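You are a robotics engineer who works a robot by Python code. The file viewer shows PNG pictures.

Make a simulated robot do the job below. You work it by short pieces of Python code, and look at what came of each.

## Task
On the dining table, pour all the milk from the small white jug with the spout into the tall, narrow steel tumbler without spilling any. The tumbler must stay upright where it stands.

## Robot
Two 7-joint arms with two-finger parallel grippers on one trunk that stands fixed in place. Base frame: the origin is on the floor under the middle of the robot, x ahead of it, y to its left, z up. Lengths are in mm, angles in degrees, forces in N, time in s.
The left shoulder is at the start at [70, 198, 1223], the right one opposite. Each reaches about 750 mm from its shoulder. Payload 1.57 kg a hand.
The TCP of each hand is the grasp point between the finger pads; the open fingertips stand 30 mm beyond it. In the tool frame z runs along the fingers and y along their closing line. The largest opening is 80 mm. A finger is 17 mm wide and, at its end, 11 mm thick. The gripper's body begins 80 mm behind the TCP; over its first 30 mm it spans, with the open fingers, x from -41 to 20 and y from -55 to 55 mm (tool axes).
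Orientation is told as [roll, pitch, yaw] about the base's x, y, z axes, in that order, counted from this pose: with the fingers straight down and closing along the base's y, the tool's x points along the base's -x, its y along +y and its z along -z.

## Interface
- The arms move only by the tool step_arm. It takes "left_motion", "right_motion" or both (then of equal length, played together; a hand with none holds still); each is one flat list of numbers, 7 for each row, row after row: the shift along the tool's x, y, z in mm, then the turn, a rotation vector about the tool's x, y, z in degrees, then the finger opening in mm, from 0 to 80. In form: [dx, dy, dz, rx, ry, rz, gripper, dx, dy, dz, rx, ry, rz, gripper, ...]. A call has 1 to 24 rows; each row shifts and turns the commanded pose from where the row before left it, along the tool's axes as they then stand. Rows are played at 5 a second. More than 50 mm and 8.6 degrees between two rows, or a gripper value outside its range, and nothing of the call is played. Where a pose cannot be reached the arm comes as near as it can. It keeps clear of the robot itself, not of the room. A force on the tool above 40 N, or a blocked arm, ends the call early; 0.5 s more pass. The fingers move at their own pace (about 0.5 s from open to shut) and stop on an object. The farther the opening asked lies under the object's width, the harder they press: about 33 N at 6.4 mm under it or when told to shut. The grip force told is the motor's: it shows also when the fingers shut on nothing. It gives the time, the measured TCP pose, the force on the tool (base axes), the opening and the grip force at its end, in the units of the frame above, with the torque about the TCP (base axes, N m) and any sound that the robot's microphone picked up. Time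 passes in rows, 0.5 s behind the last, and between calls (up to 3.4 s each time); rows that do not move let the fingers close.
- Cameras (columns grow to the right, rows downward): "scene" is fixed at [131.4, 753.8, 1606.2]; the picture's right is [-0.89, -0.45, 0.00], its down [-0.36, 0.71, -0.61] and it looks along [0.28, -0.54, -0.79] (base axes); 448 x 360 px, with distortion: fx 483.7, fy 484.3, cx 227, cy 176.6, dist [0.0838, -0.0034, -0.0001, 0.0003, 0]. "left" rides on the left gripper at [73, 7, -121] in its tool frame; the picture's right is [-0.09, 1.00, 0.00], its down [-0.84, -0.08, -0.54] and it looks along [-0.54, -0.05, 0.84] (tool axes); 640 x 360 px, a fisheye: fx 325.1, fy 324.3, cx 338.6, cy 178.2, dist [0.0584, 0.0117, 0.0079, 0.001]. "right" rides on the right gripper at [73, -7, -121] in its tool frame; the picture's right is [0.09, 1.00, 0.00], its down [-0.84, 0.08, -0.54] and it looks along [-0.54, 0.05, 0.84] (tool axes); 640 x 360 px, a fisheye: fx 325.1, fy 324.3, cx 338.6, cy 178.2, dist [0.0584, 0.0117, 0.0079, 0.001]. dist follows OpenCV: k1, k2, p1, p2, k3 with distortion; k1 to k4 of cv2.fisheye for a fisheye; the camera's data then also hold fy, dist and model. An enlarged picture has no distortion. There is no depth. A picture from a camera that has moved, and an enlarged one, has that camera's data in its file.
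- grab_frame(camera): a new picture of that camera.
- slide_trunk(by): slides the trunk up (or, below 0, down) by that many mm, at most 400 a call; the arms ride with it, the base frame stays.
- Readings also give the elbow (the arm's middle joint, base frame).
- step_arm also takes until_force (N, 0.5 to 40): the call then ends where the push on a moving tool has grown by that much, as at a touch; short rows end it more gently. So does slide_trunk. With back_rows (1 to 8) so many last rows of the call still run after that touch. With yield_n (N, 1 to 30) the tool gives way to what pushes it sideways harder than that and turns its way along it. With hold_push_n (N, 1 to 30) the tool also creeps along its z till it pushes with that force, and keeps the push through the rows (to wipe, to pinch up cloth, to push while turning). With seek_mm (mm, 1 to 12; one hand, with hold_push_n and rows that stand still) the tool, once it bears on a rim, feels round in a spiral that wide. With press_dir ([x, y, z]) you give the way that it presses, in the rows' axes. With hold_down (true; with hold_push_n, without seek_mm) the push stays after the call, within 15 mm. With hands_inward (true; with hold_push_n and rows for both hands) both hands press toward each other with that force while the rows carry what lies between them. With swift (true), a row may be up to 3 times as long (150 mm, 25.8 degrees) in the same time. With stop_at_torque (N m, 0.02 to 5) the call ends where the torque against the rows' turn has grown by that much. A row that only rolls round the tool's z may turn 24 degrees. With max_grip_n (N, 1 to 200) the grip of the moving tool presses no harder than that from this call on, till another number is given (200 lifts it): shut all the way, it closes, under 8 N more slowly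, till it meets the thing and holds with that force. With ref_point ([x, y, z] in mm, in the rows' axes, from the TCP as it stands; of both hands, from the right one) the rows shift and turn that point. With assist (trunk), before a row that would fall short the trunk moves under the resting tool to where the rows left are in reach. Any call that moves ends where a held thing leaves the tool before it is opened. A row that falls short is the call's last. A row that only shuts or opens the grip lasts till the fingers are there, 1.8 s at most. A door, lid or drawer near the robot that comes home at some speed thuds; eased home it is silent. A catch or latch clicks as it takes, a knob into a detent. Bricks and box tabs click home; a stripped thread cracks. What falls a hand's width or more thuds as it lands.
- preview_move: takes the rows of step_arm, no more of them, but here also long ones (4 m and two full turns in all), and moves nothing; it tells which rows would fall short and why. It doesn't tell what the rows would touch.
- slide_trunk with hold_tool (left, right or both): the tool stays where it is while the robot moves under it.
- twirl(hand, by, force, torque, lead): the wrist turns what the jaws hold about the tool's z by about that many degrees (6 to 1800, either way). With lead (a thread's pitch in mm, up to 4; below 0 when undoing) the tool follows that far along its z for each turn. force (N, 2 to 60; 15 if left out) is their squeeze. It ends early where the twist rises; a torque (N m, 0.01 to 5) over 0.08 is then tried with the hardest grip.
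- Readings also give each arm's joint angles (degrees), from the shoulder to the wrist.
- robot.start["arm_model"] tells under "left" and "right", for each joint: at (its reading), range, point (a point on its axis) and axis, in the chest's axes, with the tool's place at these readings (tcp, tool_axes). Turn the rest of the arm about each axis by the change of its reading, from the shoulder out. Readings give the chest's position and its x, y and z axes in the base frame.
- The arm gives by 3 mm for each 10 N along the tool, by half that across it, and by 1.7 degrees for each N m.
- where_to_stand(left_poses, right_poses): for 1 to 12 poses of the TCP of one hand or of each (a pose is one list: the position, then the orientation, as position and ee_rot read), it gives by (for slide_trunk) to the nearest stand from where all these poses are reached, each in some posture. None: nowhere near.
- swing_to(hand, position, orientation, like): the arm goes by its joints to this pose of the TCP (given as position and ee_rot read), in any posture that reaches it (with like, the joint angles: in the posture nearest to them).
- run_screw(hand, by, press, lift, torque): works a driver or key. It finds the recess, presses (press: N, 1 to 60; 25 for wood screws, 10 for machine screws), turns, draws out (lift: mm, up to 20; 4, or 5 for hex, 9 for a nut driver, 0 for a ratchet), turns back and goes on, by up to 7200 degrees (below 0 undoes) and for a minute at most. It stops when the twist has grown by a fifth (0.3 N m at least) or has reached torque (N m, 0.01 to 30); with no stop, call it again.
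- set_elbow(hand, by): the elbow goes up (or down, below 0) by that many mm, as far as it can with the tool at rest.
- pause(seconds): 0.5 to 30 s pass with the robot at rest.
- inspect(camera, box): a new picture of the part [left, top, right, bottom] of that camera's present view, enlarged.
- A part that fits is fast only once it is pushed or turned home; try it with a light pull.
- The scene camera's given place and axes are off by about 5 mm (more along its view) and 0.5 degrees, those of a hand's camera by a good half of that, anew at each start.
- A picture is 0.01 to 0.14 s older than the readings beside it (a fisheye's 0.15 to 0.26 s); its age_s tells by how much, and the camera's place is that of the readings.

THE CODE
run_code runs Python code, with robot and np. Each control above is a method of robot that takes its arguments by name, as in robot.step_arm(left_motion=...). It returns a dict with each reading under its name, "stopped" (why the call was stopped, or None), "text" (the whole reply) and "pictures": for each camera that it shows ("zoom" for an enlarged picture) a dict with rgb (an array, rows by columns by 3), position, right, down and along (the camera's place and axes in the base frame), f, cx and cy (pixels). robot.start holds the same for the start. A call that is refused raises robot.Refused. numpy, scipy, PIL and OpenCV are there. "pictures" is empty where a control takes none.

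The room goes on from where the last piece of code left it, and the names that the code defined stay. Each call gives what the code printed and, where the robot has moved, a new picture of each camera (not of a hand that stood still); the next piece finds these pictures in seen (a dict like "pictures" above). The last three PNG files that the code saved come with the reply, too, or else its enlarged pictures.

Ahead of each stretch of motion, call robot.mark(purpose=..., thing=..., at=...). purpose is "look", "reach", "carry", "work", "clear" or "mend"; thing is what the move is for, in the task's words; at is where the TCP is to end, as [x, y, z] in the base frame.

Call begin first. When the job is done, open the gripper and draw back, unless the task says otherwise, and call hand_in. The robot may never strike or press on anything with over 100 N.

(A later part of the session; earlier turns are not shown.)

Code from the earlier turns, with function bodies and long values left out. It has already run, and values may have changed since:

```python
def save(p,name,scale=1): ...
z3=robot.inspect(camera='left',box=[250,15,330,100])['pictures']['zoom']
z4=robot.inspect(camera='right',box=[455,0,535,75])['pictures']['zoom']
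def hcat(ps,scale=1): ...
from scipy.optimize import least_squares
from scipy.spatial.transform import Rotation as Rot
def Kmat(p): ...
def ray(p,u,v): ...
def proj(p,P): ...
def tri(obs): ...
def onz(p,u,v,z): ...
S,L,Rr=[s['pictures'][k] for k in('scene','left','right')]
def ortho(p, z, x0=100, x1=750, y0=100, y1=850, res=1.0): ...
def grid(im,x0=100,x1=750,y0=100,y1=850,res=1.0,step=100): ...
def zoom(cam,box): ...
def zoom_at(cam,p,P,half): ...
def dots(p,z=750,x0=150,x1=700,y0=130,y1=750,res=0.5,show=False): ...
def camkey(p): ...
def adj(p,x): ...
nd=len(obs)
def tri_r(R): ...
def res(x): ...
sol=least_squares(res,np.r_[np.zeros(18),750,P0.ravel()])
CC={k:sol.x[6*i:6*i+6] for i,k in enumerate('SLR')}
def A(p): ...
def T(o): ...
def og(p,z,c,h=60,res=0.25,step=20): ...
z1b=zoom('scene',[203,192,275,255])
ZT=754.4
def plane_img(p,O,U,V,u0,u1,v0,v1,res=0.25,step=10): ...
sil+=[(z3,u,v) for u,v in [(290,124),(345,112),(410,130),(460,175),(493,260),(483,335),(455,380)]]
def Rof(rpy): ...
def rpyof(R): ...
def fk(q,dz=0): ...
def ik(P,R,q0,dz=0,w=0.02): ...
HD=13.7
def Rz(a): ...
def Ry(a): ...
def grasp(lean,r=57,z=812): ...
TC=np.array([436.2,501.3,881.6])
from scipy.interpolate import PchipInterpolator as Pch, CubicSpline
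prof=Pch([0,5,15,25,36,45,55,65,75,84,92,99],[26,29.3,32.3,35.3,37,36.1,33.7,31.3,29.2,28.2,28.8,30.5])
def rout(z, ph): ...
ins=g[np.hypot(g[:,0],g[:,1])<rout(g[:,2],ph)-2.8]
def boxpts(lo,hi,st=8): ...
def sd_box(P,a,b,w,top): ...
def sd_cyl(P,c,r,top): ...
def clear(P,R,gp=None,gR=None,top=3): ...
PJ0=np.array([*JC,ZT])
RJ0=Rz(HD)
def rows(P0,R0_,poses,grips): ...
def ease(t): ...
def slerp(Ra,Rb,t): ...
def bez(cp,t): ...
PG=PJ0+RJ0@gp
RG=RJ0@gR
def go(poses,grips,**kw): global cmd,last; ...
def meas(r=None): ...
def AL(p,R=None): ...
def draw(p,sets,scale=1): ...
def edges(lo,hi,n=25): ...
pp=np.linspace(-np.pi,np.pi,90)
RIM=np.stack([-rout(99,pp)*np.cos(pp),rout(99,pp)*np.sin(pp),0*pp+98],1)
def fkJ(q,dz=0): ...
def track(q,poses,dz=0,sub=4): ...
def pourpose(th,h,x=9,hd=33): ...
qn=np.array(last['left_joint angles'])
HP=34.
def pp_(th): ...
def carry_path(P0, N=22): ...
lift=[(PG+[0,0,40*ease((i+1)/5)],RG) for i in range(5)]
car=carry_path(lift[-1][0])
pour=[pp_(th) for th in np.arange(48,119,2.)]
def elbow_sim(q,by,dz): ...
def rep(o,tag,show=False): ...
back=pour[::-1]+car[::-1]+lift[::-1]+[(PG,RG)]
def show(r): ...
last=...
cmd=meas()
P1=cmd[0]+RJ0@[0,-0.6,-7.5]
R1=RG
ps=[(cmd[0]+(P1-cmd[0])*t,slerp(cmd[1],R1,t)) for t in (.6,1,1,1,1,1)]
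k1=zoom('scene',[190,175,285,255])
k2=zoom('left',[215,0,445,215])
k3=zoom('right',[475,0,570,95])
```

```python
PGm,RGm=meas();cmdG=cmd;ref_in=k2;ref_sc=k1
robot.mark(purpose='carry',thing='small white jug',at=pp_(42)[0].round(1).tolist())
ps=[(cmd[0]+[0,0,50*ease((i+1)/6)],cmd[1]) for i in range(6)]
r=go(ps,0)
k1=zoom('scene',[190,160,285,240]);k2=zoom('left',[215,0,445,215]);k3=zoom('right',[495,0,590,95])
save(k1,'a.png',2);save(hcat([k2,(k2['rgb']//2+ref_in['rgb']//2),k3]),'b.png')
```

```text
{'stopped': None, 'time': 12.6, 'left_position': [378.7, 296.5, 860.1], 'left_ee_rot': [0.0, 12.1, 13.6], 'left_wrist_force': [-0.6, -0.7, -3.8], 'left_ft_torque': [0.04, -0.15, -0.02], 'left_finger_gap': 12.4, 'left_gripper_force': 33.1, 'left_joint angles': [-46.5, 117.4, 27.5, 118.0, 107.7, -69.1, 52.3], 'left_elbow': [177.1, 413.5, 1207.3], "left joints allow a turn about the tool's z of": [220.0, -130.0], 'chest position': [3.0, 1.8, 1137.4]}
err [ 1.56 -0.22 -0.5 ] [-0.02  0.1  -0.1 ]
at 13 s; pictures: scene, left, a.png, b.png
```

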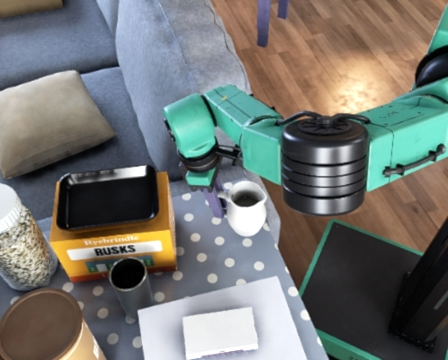

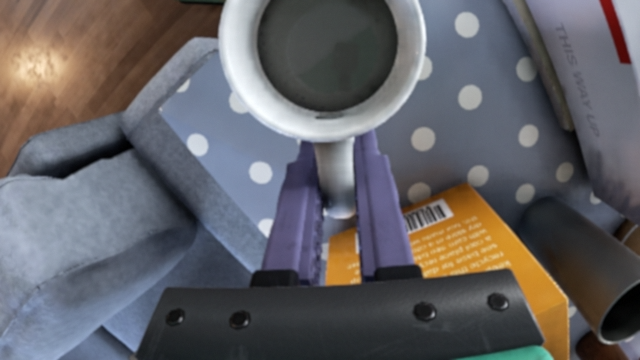

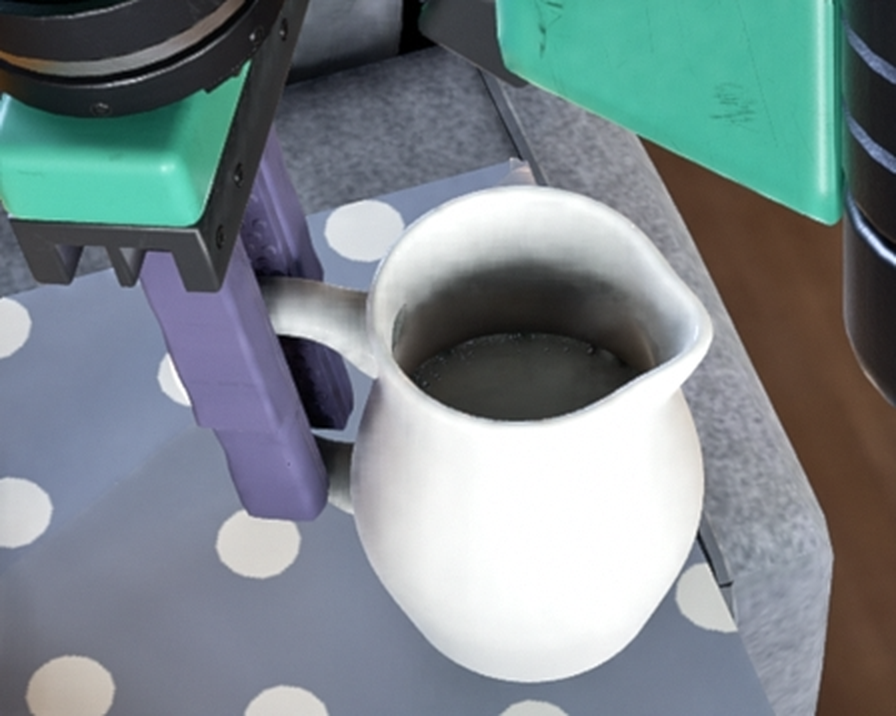

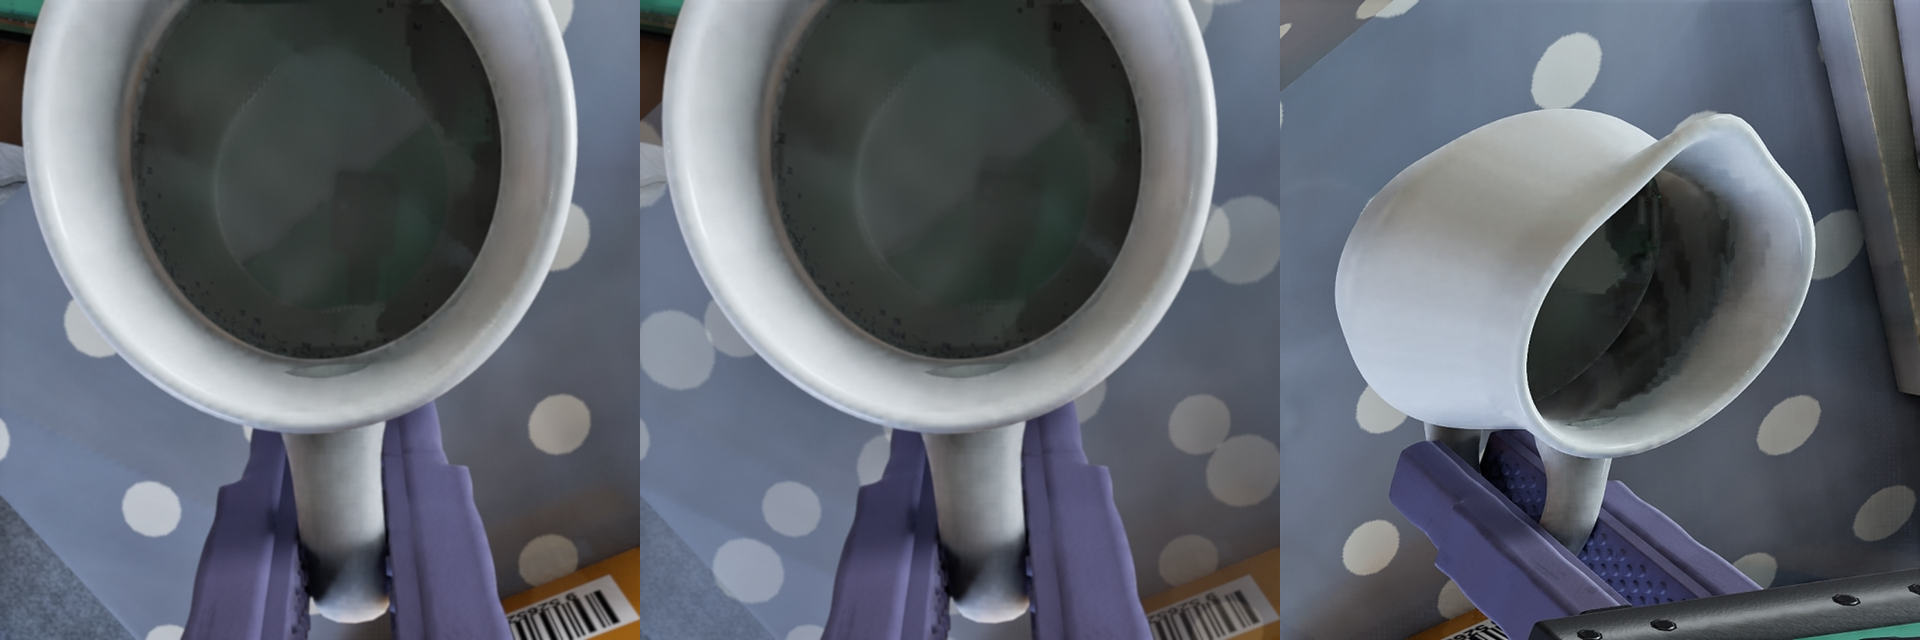

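```python
gp=RJ0.T@(PGm-PJ0);gR=RJ0.T@RGm;print(gp,rpyof(gR))
def AR(p): return adj(p,CC['R'])
def jugpose(P,R):
    Rj=R@gR.T;return P-Rj@gp,Rj
Pj,Rj=jugpose(*meas())
save(hcat([draw(A(k1),[(RIM@Rj.T+Pj,(255,0,0))],2),draw(AR(k3),[(RIM@Rj.T+Pj,(255,0,0))],1)]),'a.png')
off=cmd[0]-meas()[0]
def carry_path(P0,N=24,thend=42):
    W=np.array([[*P0,HD,0],[374,316,935,HD+1,2],[394,394,1002,20,12],[466,500,1025,30,27],[*pp_(35)[0],HP,35],[*pp_(thend)[0],HP,thend]])
    d=np.r_[0,np.cumsum(np.linalg.norm(np.diff(W[:,:3],axis=0),axis=1)+3*np.diff(W[:,4]))];cs=CubicSpline(d/d[-1],W,bc_type='natural')
    return [(w[:3],Rz(w[3])@Ry(-w[4])@gR) for w in cs([ease((i+1)/N) for i in range(N)])]
car=carry_path(meas()[0])
for p in car: print(p[0].round(0),rpyof(p[1]).round(0),clear(*p,gp,gR,2))
pour=[pp_(th) for th in np.arange(44,119,2.)]
o=track(last['left_joint angles'],car+pour+pour[::-1]+car[::-1],-85,2);rep(o,'all',True)
print(robot.preview_move(left_motion=rows(*cmd,[(P+off,R) for P,R in car],0))['text'])
```

```text
[57.09 -2.7  57.1 ] [ 0.3 11.9  0.1]
[378. 297. 863.] [ 0. 12. 14.] [(35.0, 'body', 'tray'), (36.5, 'body', 'rusks')]
[378. 298. 871.] [ 0. 12. 14.] [(36.5, 'body', 'tray'), (43.6, 'body', 'rusks')]
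[377. 301. 883.] [ 0. 12. 14.] [(42.1, 'body', 'tray'), (55.3, 'body', 'rusks')]
[375. 304. 900.] [ 0. 11. 14.] [(53.0, 'body', 'tray'), (65.8, 'fing', 'rusks')]
[374. 309. 918.] [ 0. 11. 14.] [(67.3, 'fing', 'rusks'), (68.2, 'body', 'tray')]
[374. 318. 938.] [ 0. 10. 15.] [(66.3, 'fing', 'rusks'), (70.9, 'jug', 'rusks')]
[376. 330. 956.] [ 0.  8. 16.] [(62.3, 'fing', 'rusks'), (70.9, 'fing', 'tray')]
[379. 347. 973.] [ 0.  6. 17.] [(60.2, 'fing', 'rusks'), (60.7, 'fing', 'tray')]
[385. 367. 987.] [ 0.  4. 18.] [(53.5, 'fing', 'tray'), (62.1, 'jug', 'tray')]
[392. 389. 999.] [ 0.  1. 20.] [(50.2, 'fing', 'tray'), (56.9, 'jug', 'tray')]
[ 401.  411. 1011.] [ 0. -3. 22.] [(45.0, 'jug', 'tray'), (51.9, 'jug', 'rusks')]
[ 412.  432. 1020.] [ 0. -6. 24.] [(35.8, 'jug', 'tray'), (52.3, 'jug', 'rusks')]
[ 426.  452. 1027.] [  0. -10.  26.] [(31.7, 'jug', 'tray'), (49.3, 'jug', 'rusks')]
[ 442.  473. 1029.] [  0. -13.  28.] [(33.4, 'jug', 'tray'), (50.5, 'jug', 'rusks')]
[ 460.  493. 1027.] [  0. -15.  30.] [(34.9, 'jug', 'tray'), (49.7, 'jug', 'rusks')]
[ 480.  514. 1019.] [  0. -16.  31.] [(34.3, 'jug', 'tray'), (45.8, 'jug', 'rusks')]
[ 499.  533. 1008.] [  0. -17.  32.] [(33.6, 'jug', 'tray'), (36.0, 'jug', 'tumb')]
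[515. 548. 995.] [  0. -18.  33.] [(28.4, 'jug', 'tumb'), (31.9, 'jug', 'tray')]
[526. 557. 984.] [  0. -20.  34.] [(27.6, 'jug', 'can'), (28.9, 'jug', 'tumb')]
[531. 562. 974.] [  0. -22.  34.] [(25.0, 'jug', 'can'), (26.9, 'jug', 'tumb')]
[532. 563. 966.] [  0. -25.  34.] [(24.3, 'jug', 'tumb'), (24.4, 'jug', 'can')]
[532. 563. 960.] [  0. -28.  34.] [(21.8, 'jug', 'tumb'), (24.3, 'jug', 'can')]
[531. 562. 957.] [  0. -30.  34.] [(20.1, 'jug', 'tumb'), (24.3, 'jug', 'can')]
[530. 562. 955.] [  0. -30.  34.] [(19.5, 'jug', 'tumb'), (24.4, 'jug', 'can')]
all maxerr 0.0 min|q6| 18.9 step [10.  6.  4.  9. 10.  7. 10.] margin [ 16.  25. 115.  23.  52.  17.  36.]
[[-47. 118.  28. 117. 108. -69.  52.]
 [-34. 112.  27. 120. 110. -80.  52.]
 [-17. 100.  25. 117. 104. -95.  49.]
 [-13.  96.  25. 106.  93. -93.  44.]
 [-37. 116.  29.  77. 102. -70.  35.]
 [-48. 118.  28.  73.  99. -54.  38.]
 [-42. 111.  21.  84.  83. -46.  50.]
 [-36. 101.  16.  93.  61. -44.  63.]
 [-32.  90.  16. 100.  41. -47.  69.]
 [-31.  79.  19. 105.  24. -48.  71.]
 [-32.  70.  20. 109.   8. -47.  75.]
 [-32.  62.  19. 110.  -8. -44.  79.]
 [-31.  53.  19. 110. -25. -40.  84.]
 [-29.  42.  20. 109. -44. -33.  90.]
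 [-25.  29.  24. 106. -69. -23. 103.]
 [-29.  29.  26. 103. -97. -26. 132.]
 [-27.  28.  27. 104. -93. -23. 126.]
 [-24.  30.  23. 107. -61. -24.  95.]
 [-28.  42.  19. 110. -38. -34.  85.]
 [-29.  53.  19. 111. -20. -41.  80.]
 [-30.  62.  19. 110.  -3. -45.  76.]
 [-29.  71.  18. 108.  12. -48.  72.]
 [-28.  80.  15. 104.  28. -49.  69.]
 [-28.  93.  11.  99.  46. -45.  68.]
 [-35. 106.  13.  91.  67. -42.  61.]
 [-42. 115.  20.  81.  90. -47.  47.]
 [-49. 121.  28.  68. 106. -57.  33.]
 [-26. 113.  22.  87. 101. -73.  38.]
 [ -2.  98.  14. 109.  97. -93.  45.]
 [-16. 107.  18. 119. 110. -88.  49.]
 [-36. 117.  23. 119. 111. -73.  51.]]
every row is in reach
at 13 s; pictures: scene, a.png
```

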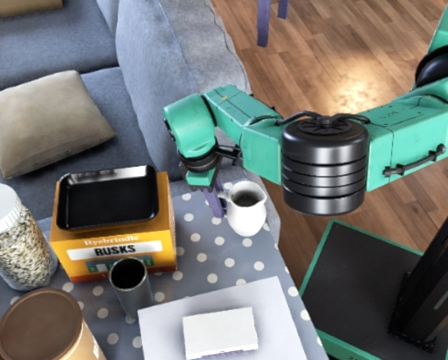

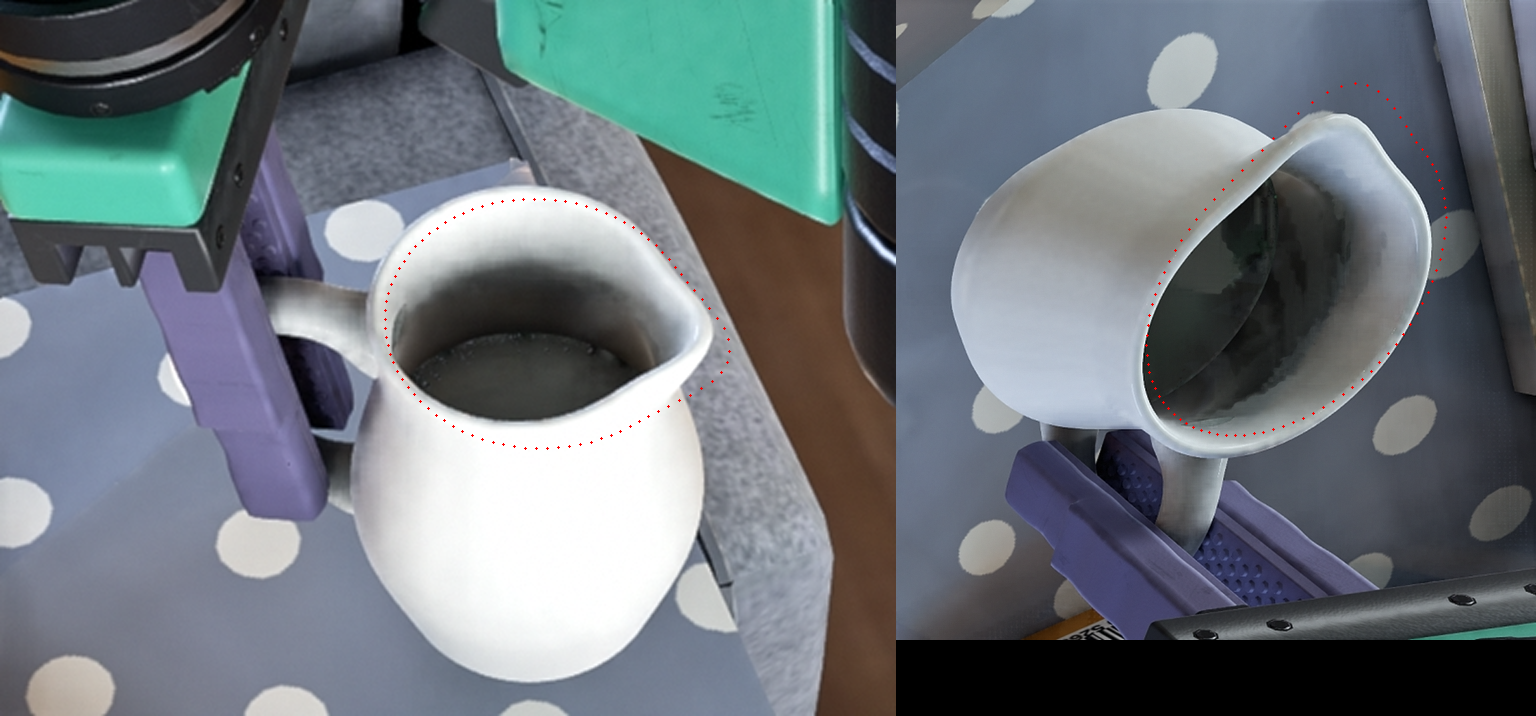

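```python
save(hcat([og(A(z1b),854,(335,285),60,0.25),og(A(ref_sc),854,(335,285),60,0.25)]),'a.png')
save(hcat([og(A(k1),902.6,(335,285),60,0.25),og(AR(k3),902.6,(335,285),60,0.25),og(AL(k2),902.6,(335,285),60,0.25)]),'b.png')
DW=sol.x[19:].reshape(-1,3)[:nd]
for p in (A(k1),AR(zoom('right',[420,0,600,140])),AL(zoom('left',[400,0,580,200])),AL(zoom('left',[150,40,310,220]))):
    d=dots(p,ZT);print([ (x-DW[np.linalg.norm(DW-x,axis=1).argmin()])[:2].round(1).tolist() for x in d if np.linalg.norm(DW-x,axis=1).min()<12])
```

```text
[]
[[0.9, -0.3], [0.9, -0.3], [1.0, -0.3], [1.0, -0.3], [1.0, -0.6], [0.9, -0.2], [1.0, -0.3]]
[[-1.1, -5.3], [-0.6, -2.2], [-0.5, -4.0], [0.1, -2.8], [1.1, -2.4]]
[[-1.1, 0.3], [-0.7, 1.2]]
at 13 s; pictures: a.png, b.png
```

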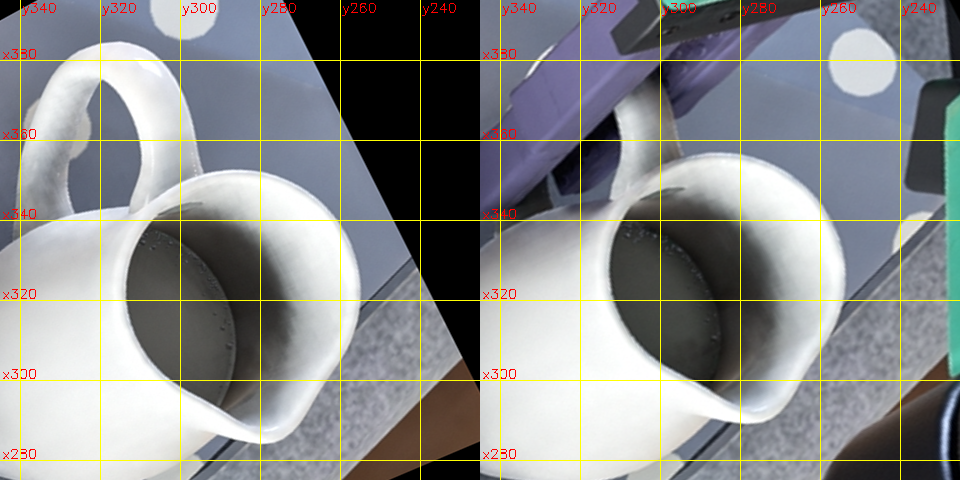

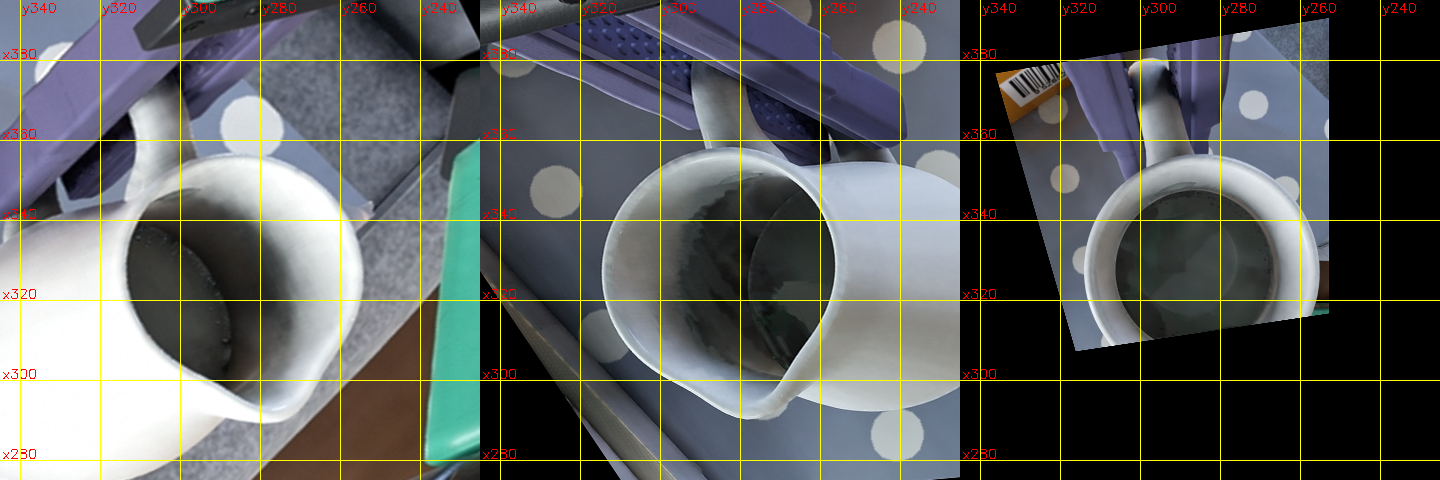

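```python
sil0=[ray(A(p),u,v) for p,u,v in sil]
sil0+=[ray(A(z1b),u/2.5,v/2.5) for u,v in [(440,260),(460,185),(520,122),(600,85),(680,73),(770,92),(840,135),(890,190),(945,255),(967,310),(955,345)]]
sil0+=[ray(A(z4),u-640,v) for u,v in [(1035,25),(1062,19),(1092,35),(1130,78),(1165,125),(1175,175),(1160,250),(1115,320),(1050,366),(990,378)]]
sil0+=[ray(A(z3),u,v) for u,v in [(240,156),(222,190),(205,240),(190,300),(205,365),(250,420),(330,449)]]
k3c=AR(k3);k3c['position']=k3c['position']-[0.95,-0.3,0]
sil1=[ray(A(k1),u/2,v/2) for u,v in [(368,315),(387,252),(435,210),(530,186),(610,212),(660,259),(700,301),(712,328),(372,387),(357,440),(353,485),(365,545),(400,610),(450,664),(530,682),(600,666),(650,612),(688,548),(703,480),(696,425)]]
sil1+=[ray(k3c,u-1280,v) for u,v in [(1335,290),(1352,225),(1400,178),(1480,128),(1570,108),(1640,122),(1345,345),(1385,402),(1440,423),(1700,116),(1725,114),(1758,135),(1800,195),(1815,250),(1795,330),(1740,400),(1670,445),(1600,457)]]
kz=np.array([0,5,15,25,36,45,55,65,75,84,92,99.]);kr0=prof(kz)
def sild(rays,Pj,Rj,kr,H,sp,sw):
    pf=Pch(kz,kr);zs=np.linspace(0,99,200);out=[]
    for o,d in rays:
        o=Rj.T@(o-Pj);d=Rj.T@d;X=o+np.outer((zs*H/99-o[2])/d[2],d)
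        ph=np.arctan2(X[:,1],-X[:,0])
        out.append((np.hypot(X[:,0],X[:,1])-pf(zs)-sp*np.clip((zs-72)/27,0,1)**2*np.exp(-(ph/sw)**2)).min())
    return np.array(out)
Pj_,Rj_=jugpose(*meas())
def unpack(x): return (PJ0+[x[0],x[1],0],Rz(HD+x[2])),(Pj_+x[3:6],Rj_@Rot.from_rotvec(np.radians(x[6:9])).as_matrix()),(kr0+x[9:21],*x[21:24])
def f(x):
    a,b,c=unpack(x)
    return np.r_[sild(sil0,*a,*c)/.3,sild(sil1,*b,*c)/.3,x[9:21]/1.5]
so=least_squares(f,np.r_[np.zeros(21),98,8,.38],loss='soft_l1');print(so.x,np.abs(so.fun).mean()*.3)
a,b,c=unpack(so.x);print(c)
Pm,Rm=meas();print(b[1].T@(Pm-b[0]),rpyof(b[1].T@Rm))
```

```text
[ 0.11 -0.05  1.64 -0.24 -1.59  0.71 -0.21  2.66  3.06  1.08 -0.34 -0.01 -0.28  0.05  0.28  0.09 -0.   -0.    0.   -0.    0.2  98.24  8.07  0.32] 0.32397742581093664
(array([27.08, 28.96, 32.29, 35.02, 37.05, 36.38, 33.79, 31.3 , 29.2 , 28.2 , 28.8 , 30.7 ]), np.float64(98.24038450376476), np.float64(8.06611145463864), np.float64(0.32418381996283685))
[54.87 -4.42 59.  ] [ 0.58  9.25 -2.91]
at 13 s; pictures: none, as the robot has not moved
```

```python
gp=b[1].T@(Pm-b[0]);gR=b[1].T@Rm;LIP=np.array([-38.5,0,98.2]);PJ0n,RJ0n=a;SH=c
e=Rot.from_matrix(b[1]).as_euler('xyz',degrees=True);print(e)
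def curve(W,N):
    W=np.array(W,float)
    d=np.r_[0,np.cumsum(np.linalg.norm(np.diff(W[:,:3],axis=0),axis=1)+3*abs(np.diff(W[:,4])))];cs=CubicSpline(d/d[-1],W,bc_type='natural')
    return [(w[:3],Rz(w[3])@Ry(-w[4])@gR) for w in cs([ease((i+1)/N) for i in range(N)])]
car=curve([[*Pm,e[2],-e[1]],[374,316,935,e[2]+1,0],[394,394,1004,22,11],[466,500,1027,30,27],[*pp_(35)[0],HP,35],[*pp_(42)[0],HP,42]],24)
mc=min(clear(*p,gp,gR,1)[0] for p in car);print(mc)
o=track(last['left_joint angles'],car,-85,2);rep(o,'car')
assert mc[0]>17
robot.mark(purpose='carry',thing='small white jug',at=car[-1][0].round(1).tolist())
r=go([(P+off,R) for P,R in car],0)
print('vs plan',meas()[0]-car[-1][0])
k1=zoom('scene',[45,205,175,320]);k2=zoom('left',[215,0,445,215]);k3=zoom('right',[560,80,640,190])
Pj,Rj=jugpose(*meas())
save(draw(A(k1),[(RIM@Rj.T+Pj,(255,0,0))],2.5),'a.png');save(hcat([k2,k3]),'b.png')
```

```text
[-0.42  2.88 16.6 ]
(19.6, 'jug', 'tumb')
car maxerr 0.0 min|q6| 47.7 step [9. 6. 3. 8. 6. 8. 4.] margin [ 19.  29. 118.  23.  55.  16. 119.]
{'stopped': None, 'time': 17.7, 'left_position': [528.7, 559.3, 956.2], 'left_ee_rot': [2.8, -32.2, 30.5], 'left_wrist_force': [0.1, 0.3, -4.4], 'left_ft_torque': [0.07, -0.08, 0.01], 'left_finger_gap': 12.4, 'left_gripper_force': 33.2, 'left_joint angles': [-37.9, 110.1, 19.0, 86.6, 80.6, -48.2, 49.0], 'left_elbow': [149.1, 428.7, 1194.9], "left joints allow a turn about the tool's z of": [220.0, -120.0], 'chest position': [3.8, 1.5, 1137.6]}
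err [ 1.74  0.85 -0.97] [-0.32  0.39 -0.14]
vs plan [ 0.19  1.07 -0.47]
at 18 s; pictures: scene, left, a.png, b.png
```

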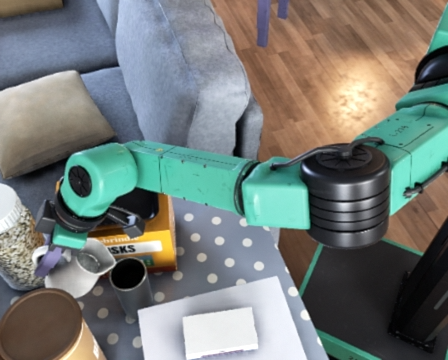

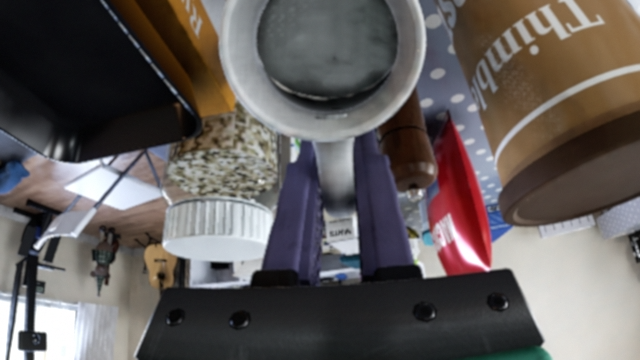

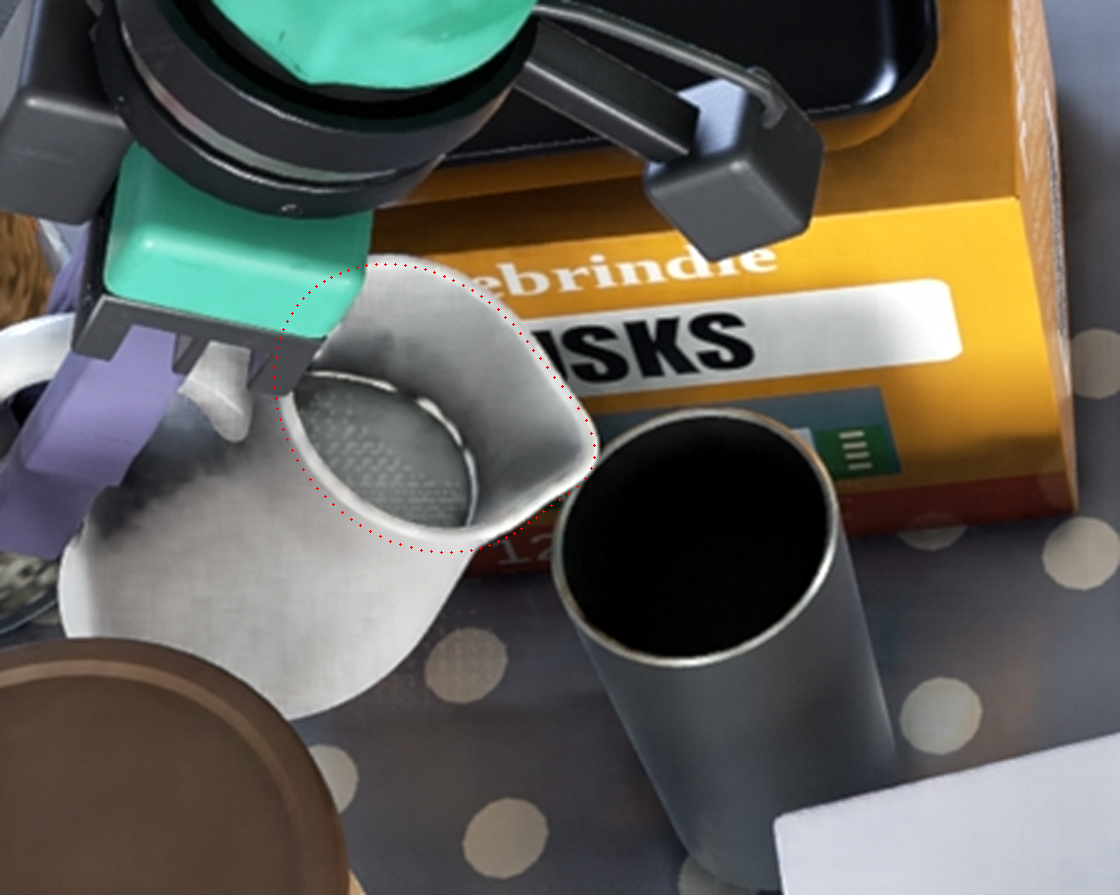

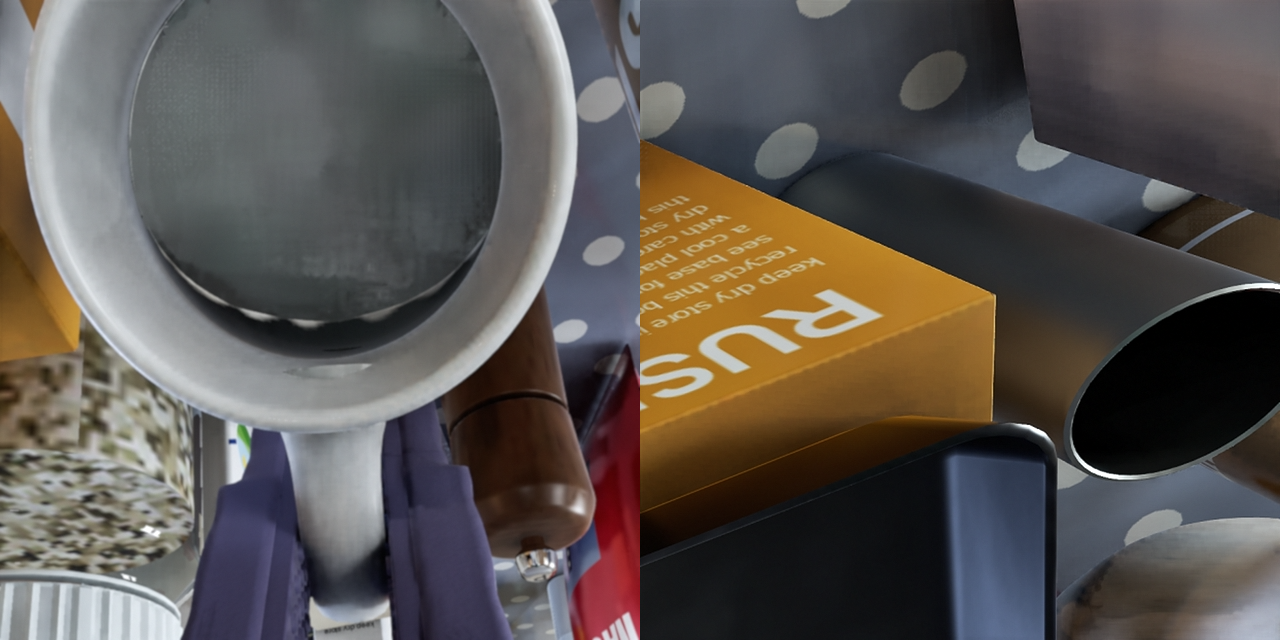

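```python
kr,H,sp,sw=SH;pf=Pch(kz,kr)
def rout(z,ph): return pf(z)+sp*np.clip((z-72)/27,0,1)**2*np.exp(-(ph/sw)**2)
RIM=np.stack([-rout(99,pp)*np.cos(pp),rout(99,pp)*np.sin(pp),0*pp+98],1)
zz,p2=np.meshgrid(np.arange(4,99,.2),np.linspace(-np.pi,np.pi,120));rr=rout(zz,p2)-3
INN=np.stack([-rr*np.cos(p2),rr*np.sin(p2),zz],-1).reshape(-1,3)
Wd=INN@Rj.T+Pj;uv=proj(A(k1),Wd+[0,0,1.5]);lipz=(Rj@LIP+Pj)[2]
print('lip rel',Rz(HP).T@(Rj@LIP+Pj-TC))
for u,v in [(330,373),(400,392),(450,425),(476,480)]:
    m=(np.linalg.norm(uv-[u/2.5,v/2.5],axis=1)<1.5);X=Wd[m];X=X[np.linalg.norm(X-S['position'],axis=1).argmax()]
    print(X[2]-lipz,((ins@Rj.T+Pj)[:,2]<X[2]).sum()/1000,Rj.T@(X-Pj))
ths=np.r_[[42.5,44,46,48,50,51.7,53.2,54.5],np.arange(55.6,80,1.0),np.arange(80.8,95,1.3),np.arange(95.3,113,1.7),[113.8,114.7,115]]
print(len(ths))
pour=[pp_(t) for t in ths]
print(min(clear(*p,gp,gR,1)[0] for p in pour),clear(*pour[-1],gp,gR,4))
o=track(last['left_joint angles'],pour+pour[::-2]+car[::-1],-85,1);rep(o,'all',True)
for q,e_ in o[:len(pour):6]+[o[len(pour)-1]]: print(fk(q,-85)[2][[3,5]].round(0).tolist())
for eb in (-10,-20,-40):
    q2,got=elbow_sim(last['left_joint angles'],eb,-85);o=track(q2,pour+pour[::-2]+car[::-1],-85,1);rep(o,str(eb));print(fk(o[len(pour)-1][0],-85)[2][[3,5]].round(0).tolist())
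```

```text
lip rel [13.23  0.99 42.08]
-15.459260639335525 121.718 [ -5.58 -32.22  48.4 ]
-12.816677548736607 132.383 [-15.15 -25.21  60.4 ]
-12.287174480850126 134.497 [-22.7  -15.77  67.8 ]
-11.582840434187574 137.309 [-26.6   -2.11  72.2 ]
58
(7.3, 'jug', 'tumb') [(7.3, 'jug', 'tumb'), (14.8, 'cam', 'white'), (19.8, 'body', 'tray'), (32.8, 'jug', 'can')]
all maxerr 0.0 min|q6| 23.7 step [11.  6.  5.  8. 13.  5. 13.] margin [ 22.  24. 123.  23.  50.  29.  41.]
[[-39. 110.  19.  87.  79. -47.  51.]
 [-34. 102.  14.  95.  58. -44.  63.]
 [-31.  94.  13.  99.  44. -46.  67.]
 [-30.  87.  14. 102.  35. -48.  69.]
 [-29.  82.  15. 104.  26. -49.  70.]
 [-30.  77.  16. 106.  18. -49.  71.]
 [-31.  73.  17. 108.  11. -48.  73.]
 [-31.  68.  18. 109.   3. -47.  75.]
 [-31.  64.  17. 109.  -5. -46.  77.]
 [-31.  59.  17. 110. -16. -44.  80.]
 [-30.  53.  17. 109. -27. -41.  83.]
 [-29.  46.  18. 108. -40. -37.  88.]
 [-27.  37.  20. 106. -58. -30.  97.]
 [-27.  31.  23. 104. -82. -26. 115.]
 [-30.  33.  23. 102. -95. -32. 130.]
 [-27.  31.  24. 103. -87. -26. 120.]
 [-25.  39.  18. 108. -43. -33.  83.]
 [-27.  53.  17. 110. -18. -43.  75.]
 [-26.  63.  16. 109.   1. -48.  70.]
 [-24.  72.  13. 106.  16. -50.  67.]
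 [-20.  83.   7. 102.  32. -50.  66.]
 [-27. 104.   3.  96.  56. -40.  68.]
 [-36. 116.  11.  85.  87. -43.  49.]
 [-42. 122.  21.  73. 106. -57.  33.]
 [ -7. 111.   7.  99.  98. -74.  40.]
 [  4. 109.   2. 114. 105. -85.  44.]
 [-18. 114.  15. 121. 113. -81.  49.]
 [-39. 121.  22. 119. 113. -68.  51.]]
[[151.0, 431.0, 1196.0], [435.0, 491.0, 1131.0]]
[[113.0, 447.0, 1156.0], [403.0, 469.0, 1098.0]]
[[91.0, 450.0, 1121.0], [385.0, 457.0, 1087.0]]
[[74.0, 447.0, 1091.0], [368.0, 445.0, 1076.0]]
[[59.0, 440.0, 1067.0], [352.0, 435.0, 1064.0]]
[[45.0, 432.0, 1046.0], [337.0, 425.0, 1050.0]]
[[31.0, 418.0, 1020.0], [321.0, 414.0, 1032.0]]
[[17.0, 396.0, 991.0], [306.0, 403.0, 1009.0]]
[[5.0, 358.0, 955.0], [290.0, 393.0, 979.0]]
[[-6.0, 341.0, 945.0], [278.0, 385.0, 943.0]]
[[-8.0, 345.0, 949.0], [276.0, 383.0, 934.0]]
-10 maxerr 0.0 min|q6| 33.8 step [10.  6.  3.  8. 11.  7.  8.] margin [ 20.  27. 119.  23.  53.  17.  42.]
[[-8.0, 373.0, 974.0], [276.0, 383.0, 934.0]]
-20 maxerr 0.0 min|q6| 42.0 step [ 7.  6.  2.  8. 10.  7.  6.] margin [ 17.  31. 111.  23.  57.  15.  40.]
[[-1.0, 401.0, 1007.0], [276.0, 383.0, 934.0]]
-40 maxerr 0.0 min|q6| 43.7 step [4. 5. 3. 8. 8. 6. 6.] margin [ 0. 36. 88. 22. 61. 14. 30.]
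[[47.0, 446.0, 1096.0], [276.0, 383.0, 934.0]]
at 18 s; pictures: none, as the robot has not moved
```

```python
t1=np.r_[[42.6,44,46,48,50,51.8,53.3],53.3+1.05*np.arange(1,18)]
t2=t1[-1]+np.cumsum(np.linspace(1.05,2.0,24))
t3=np.r_[t2[-1]+(115-t2[-1])*np.array([.25,.5,.75,.92,1]),[115]*8]
print(t1[-1],t2[-1])
def cp(ts): return [(pp_(t)[0]+off,pp_(t)[1]) for t in ts]
pv=robot.preview_move(left_motion=rows(*cmd,cp(np.r_[t1,t2,t3[:5]][1::3]),0))['text'];print(pv)
assert 'every row' in pv
robot.mark(purpose='work',thing='milk from the small white jug into the steel tumbler',at=pp_(115)[0].round(1).tolist())
shots=[]
for ts in (t1,t2,t3):
    r=go(cp(ts),0)
    shots.append(zoom('scene',[75,228,170,304]))
    Pj,Rj=jugpose(*meas());lr=Rz(HP).T@(Rj@LIP+Pj-TC);print('lip',lr,[ (k,r[k]) for k in r if 'sound' in k or 'heard' in k])
    if r['stopped'] or any('reach' in k for k in r) or np.linalg.norm(meas()[0]-cmd[0])>6: print('HALT');break
k2=zoom('left',[215,0,445,215]);k3=zoom('right',[570,80,640,160])
save(hcat(shots),'a.png',1.4);save(hcat([k2,k3]),'b.png')
```

```text
71.15 107.75
every row is in reach
{'stopped': None, 'time': 23.7, 'left_position': [505.5, 543.1, 965.7], 'left_ee_rot': [5.9, -61.8, 28.3], 'left_wrist_force': [-0.4, -0.3, -3.1], 'left_ft_torque': [-0.01, -0.01, 0.03], 'left_finger_gap': 12.4, 'left_gripper_force': 33.0, 'left_joint angles': [-31.7, 72.1, 19.0, 108.3, 11.5, -48.4, 71.9], 'left_elbow': [56.5, 437.7, 1066.2], "left joints allow a turn about the tool's z of": [250.0, -360.0], 'chest position': [3.4, 1.5, 1137.2]}
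err [ 2.19  0.6  -1.  ] [-0.19 -0.15 -0.07]
lip [13.59  0.09  8.36] []
{'stopped': None, 'time': 29.0, 'left_position': [451.5, 506.9, 989.3], 'left_ee_rot': [162.0, -81.1, -126.8], 'left_wrist_force': [0.1, -0.3, -2.9], 'left_ft_torque': [-0.02, 0.05, -0.01], 'left_finger_gap': 12.4, 'left_gripper_force': 33.2, 'left_joint angles': [-26.7, 30.4, 23.6, 104.6, -77.9, -25.2, 110.2], 'left_elbow': [1.6, 334.0, 940.6], "left joints allow a turn about the tool's z of": [300.0, -200.0], 'chest position': [2.5, 2.2, 1137.9]}
err [ 0.54 -0.29 -1.67] [ 0.    0.1  -0.05]
lip [6.81 0.62 6.84] []
{'stopped': None, 'time': 31.9, 'left_position': [440.1, 499.1, 990.7], 'left_ee_rot': [171.2, -74.3, -135.8], 'left_wrist_force': [-0.4, -0.4, -2.2], 'left_mean force': [-0.33, -0.19, -2.33], 'left_ft_torque': [-0.06, 0.1, -0.01], 'left_finger_gap': 12.4, 'left_gripper_force': 33.0, 'left_joint angles': [-30.2, 32.2, 23.8, 102.7, -95.7, -31.2, 130.2], 'left_elbow': [-12.4, 338.5, 948.1], "left joints allow a turn about the tool's z of": [350.0, -40.0], 'chest position': [2.6, 2.2, 1137.9]}
err [ 0.65 -0.33 -0.59] [-0.25  0.17 -0.05]
lip [5.45 0.21 7.89] []
at 32 s; pictures: scene, left, a.png, b.png
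```

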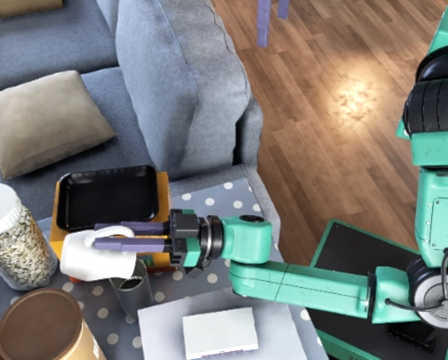

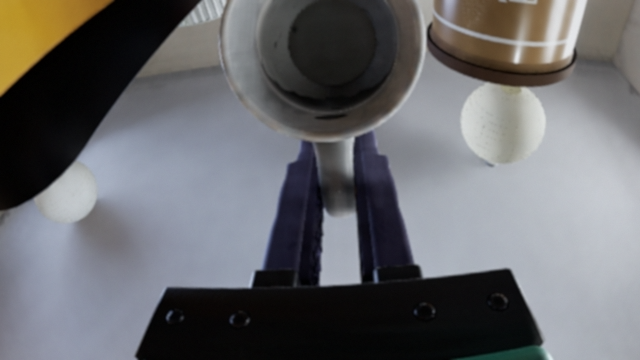

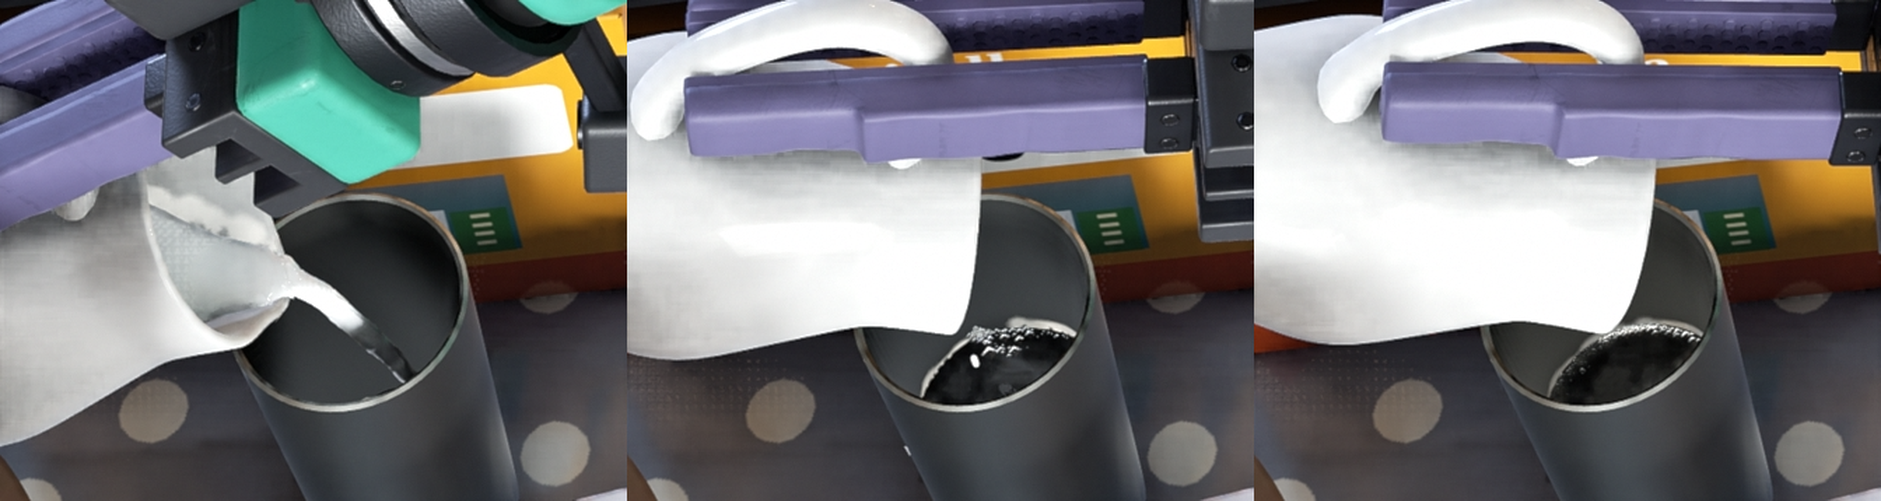

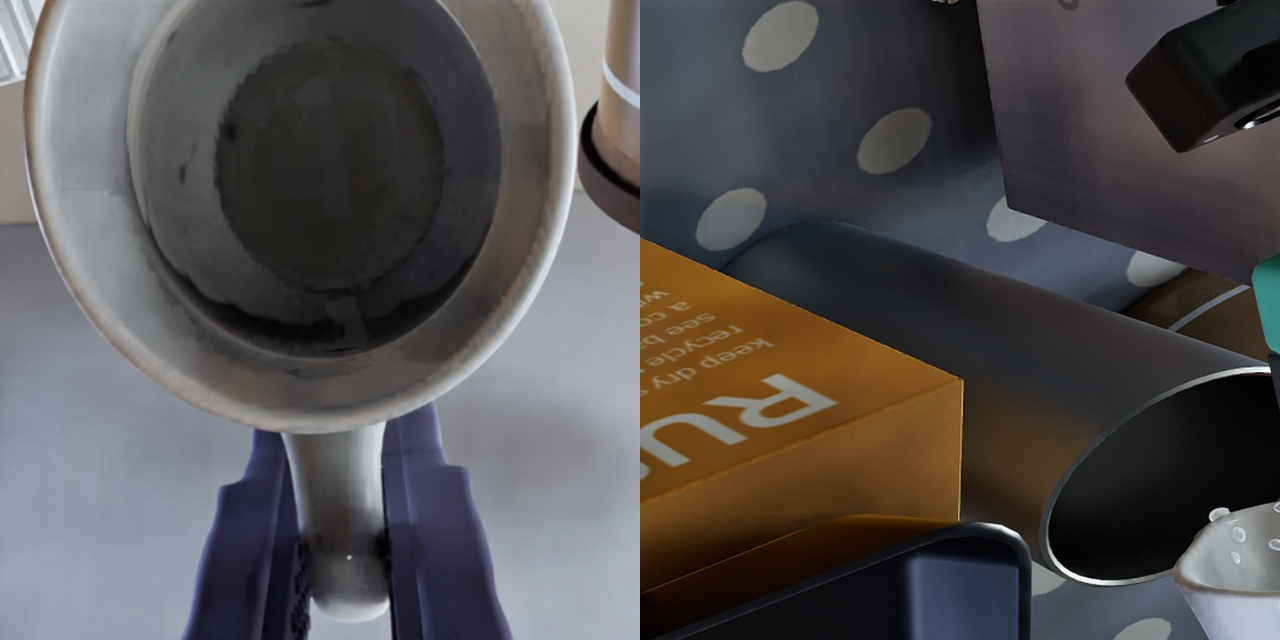

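```python
k3=zoom('right',[605,120,640,175]);k1=zoom('scene',[95,255,170,330])
save(k1,'a.png',2);save(k3,'b.png')
tb=[113.5,110,105,100,95,90,85,80,75,70,65,60,56,52,48.5,45]
bk1=[pp_(t) for t in tb]
# way back: put the jug down upright where it stood
RJf=Rz(15.3);PF=PJ0n+RJf@gp;RF=RJf@gR;print(PF,rpyof(RF),clear(PF,RF,gp,gR))
W=np.array([[*pp_(45)[0],HP,45],[*pp_(40)[0],HP,40],[*pp_(35)[0],HP,35],[466,500,1027,30,27],[394,394,1004,22,11],[374,314,935,16.5,2],[*(PF+[0,1,55]),15.3,0],[*(PF+[0,0,6]),15.3,0]])
d=np.r_[0,np.cumsum(np.linalg.norm(np.diff(W[:,:3],axis=0),axis=1)+3*abs(np.diff(W[:,4])))];cs=CubicSpline(d/d[-1],W,bc_type='natural')
bk2=[(w[:3],Rz(w[3])@Ry(-w[4])@gR) for w in cs([ease((i+1)/24) for i in range(24)])]
print(min(clear(*p,gp,gR,1)[0] for p in bk1),sorted(clear(*p,gp,gR,1)[0] for p in bk2)[:5])
o=track(last['left_joint angles'],bk1+bk2+[(PF,RF)],-85,2);rep(o,'back',True)
print(robot.preview_move(left_motion=rows(*cmd,[(P+off,R) for P,R in (bk1+bk2)[1::2]+[(PF,RF)]],0))['text'])
```

```text
[376.41 295.17 813.4 ] [ 0.58  9.25 12.39] [(22.2, 'body', 'rusks'), (33.3, 'body', 'tray'), (58.8, 'fing', 'rusks')]
(7.3, 'jug', 'tumb') [(17.3, 'jug', 'tumb'), (19.1, 'jug', 'tumb'), (21.6, 'jug', 'tumb'), (23.0, 'body', 'rusks'), (23.3, 'body', 'rusks')]
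back maxerr 0.0 min|q6| 24.0 step [12. 10.  5. 10. 17.  6. 19.] margin [ 14.  23. 123.  21.  53.  27.  44.]
[[-29.  32.  24. 102. -94. -30. 128.]
 [-26.  42.  18. 109. -38. -35.  82.]
 [-26.  66.  16. 109.   4. -48.  70.]
 [-22.  95.   2.  99.  44. -44.  70.]
 [-34. 113.   9.  89.  78. -41.  55.]
 [-43. 121.  22.  73. 105. -55.  34.]
 [ -7. 109.   9.  99.  97. -76.  40.]
 [  3. 106.   4. 115. 105. -88.  45.]
 [-22. 114.  17. 123. 111. -78.  51.]
 [-45. 122.  21. 120. 106. -61.  53.]
 [-52. 124.  22. 117. 103. -56.  54.]]
every row is in reach
at 32 s; pictures: scene, a.png, b.png
```

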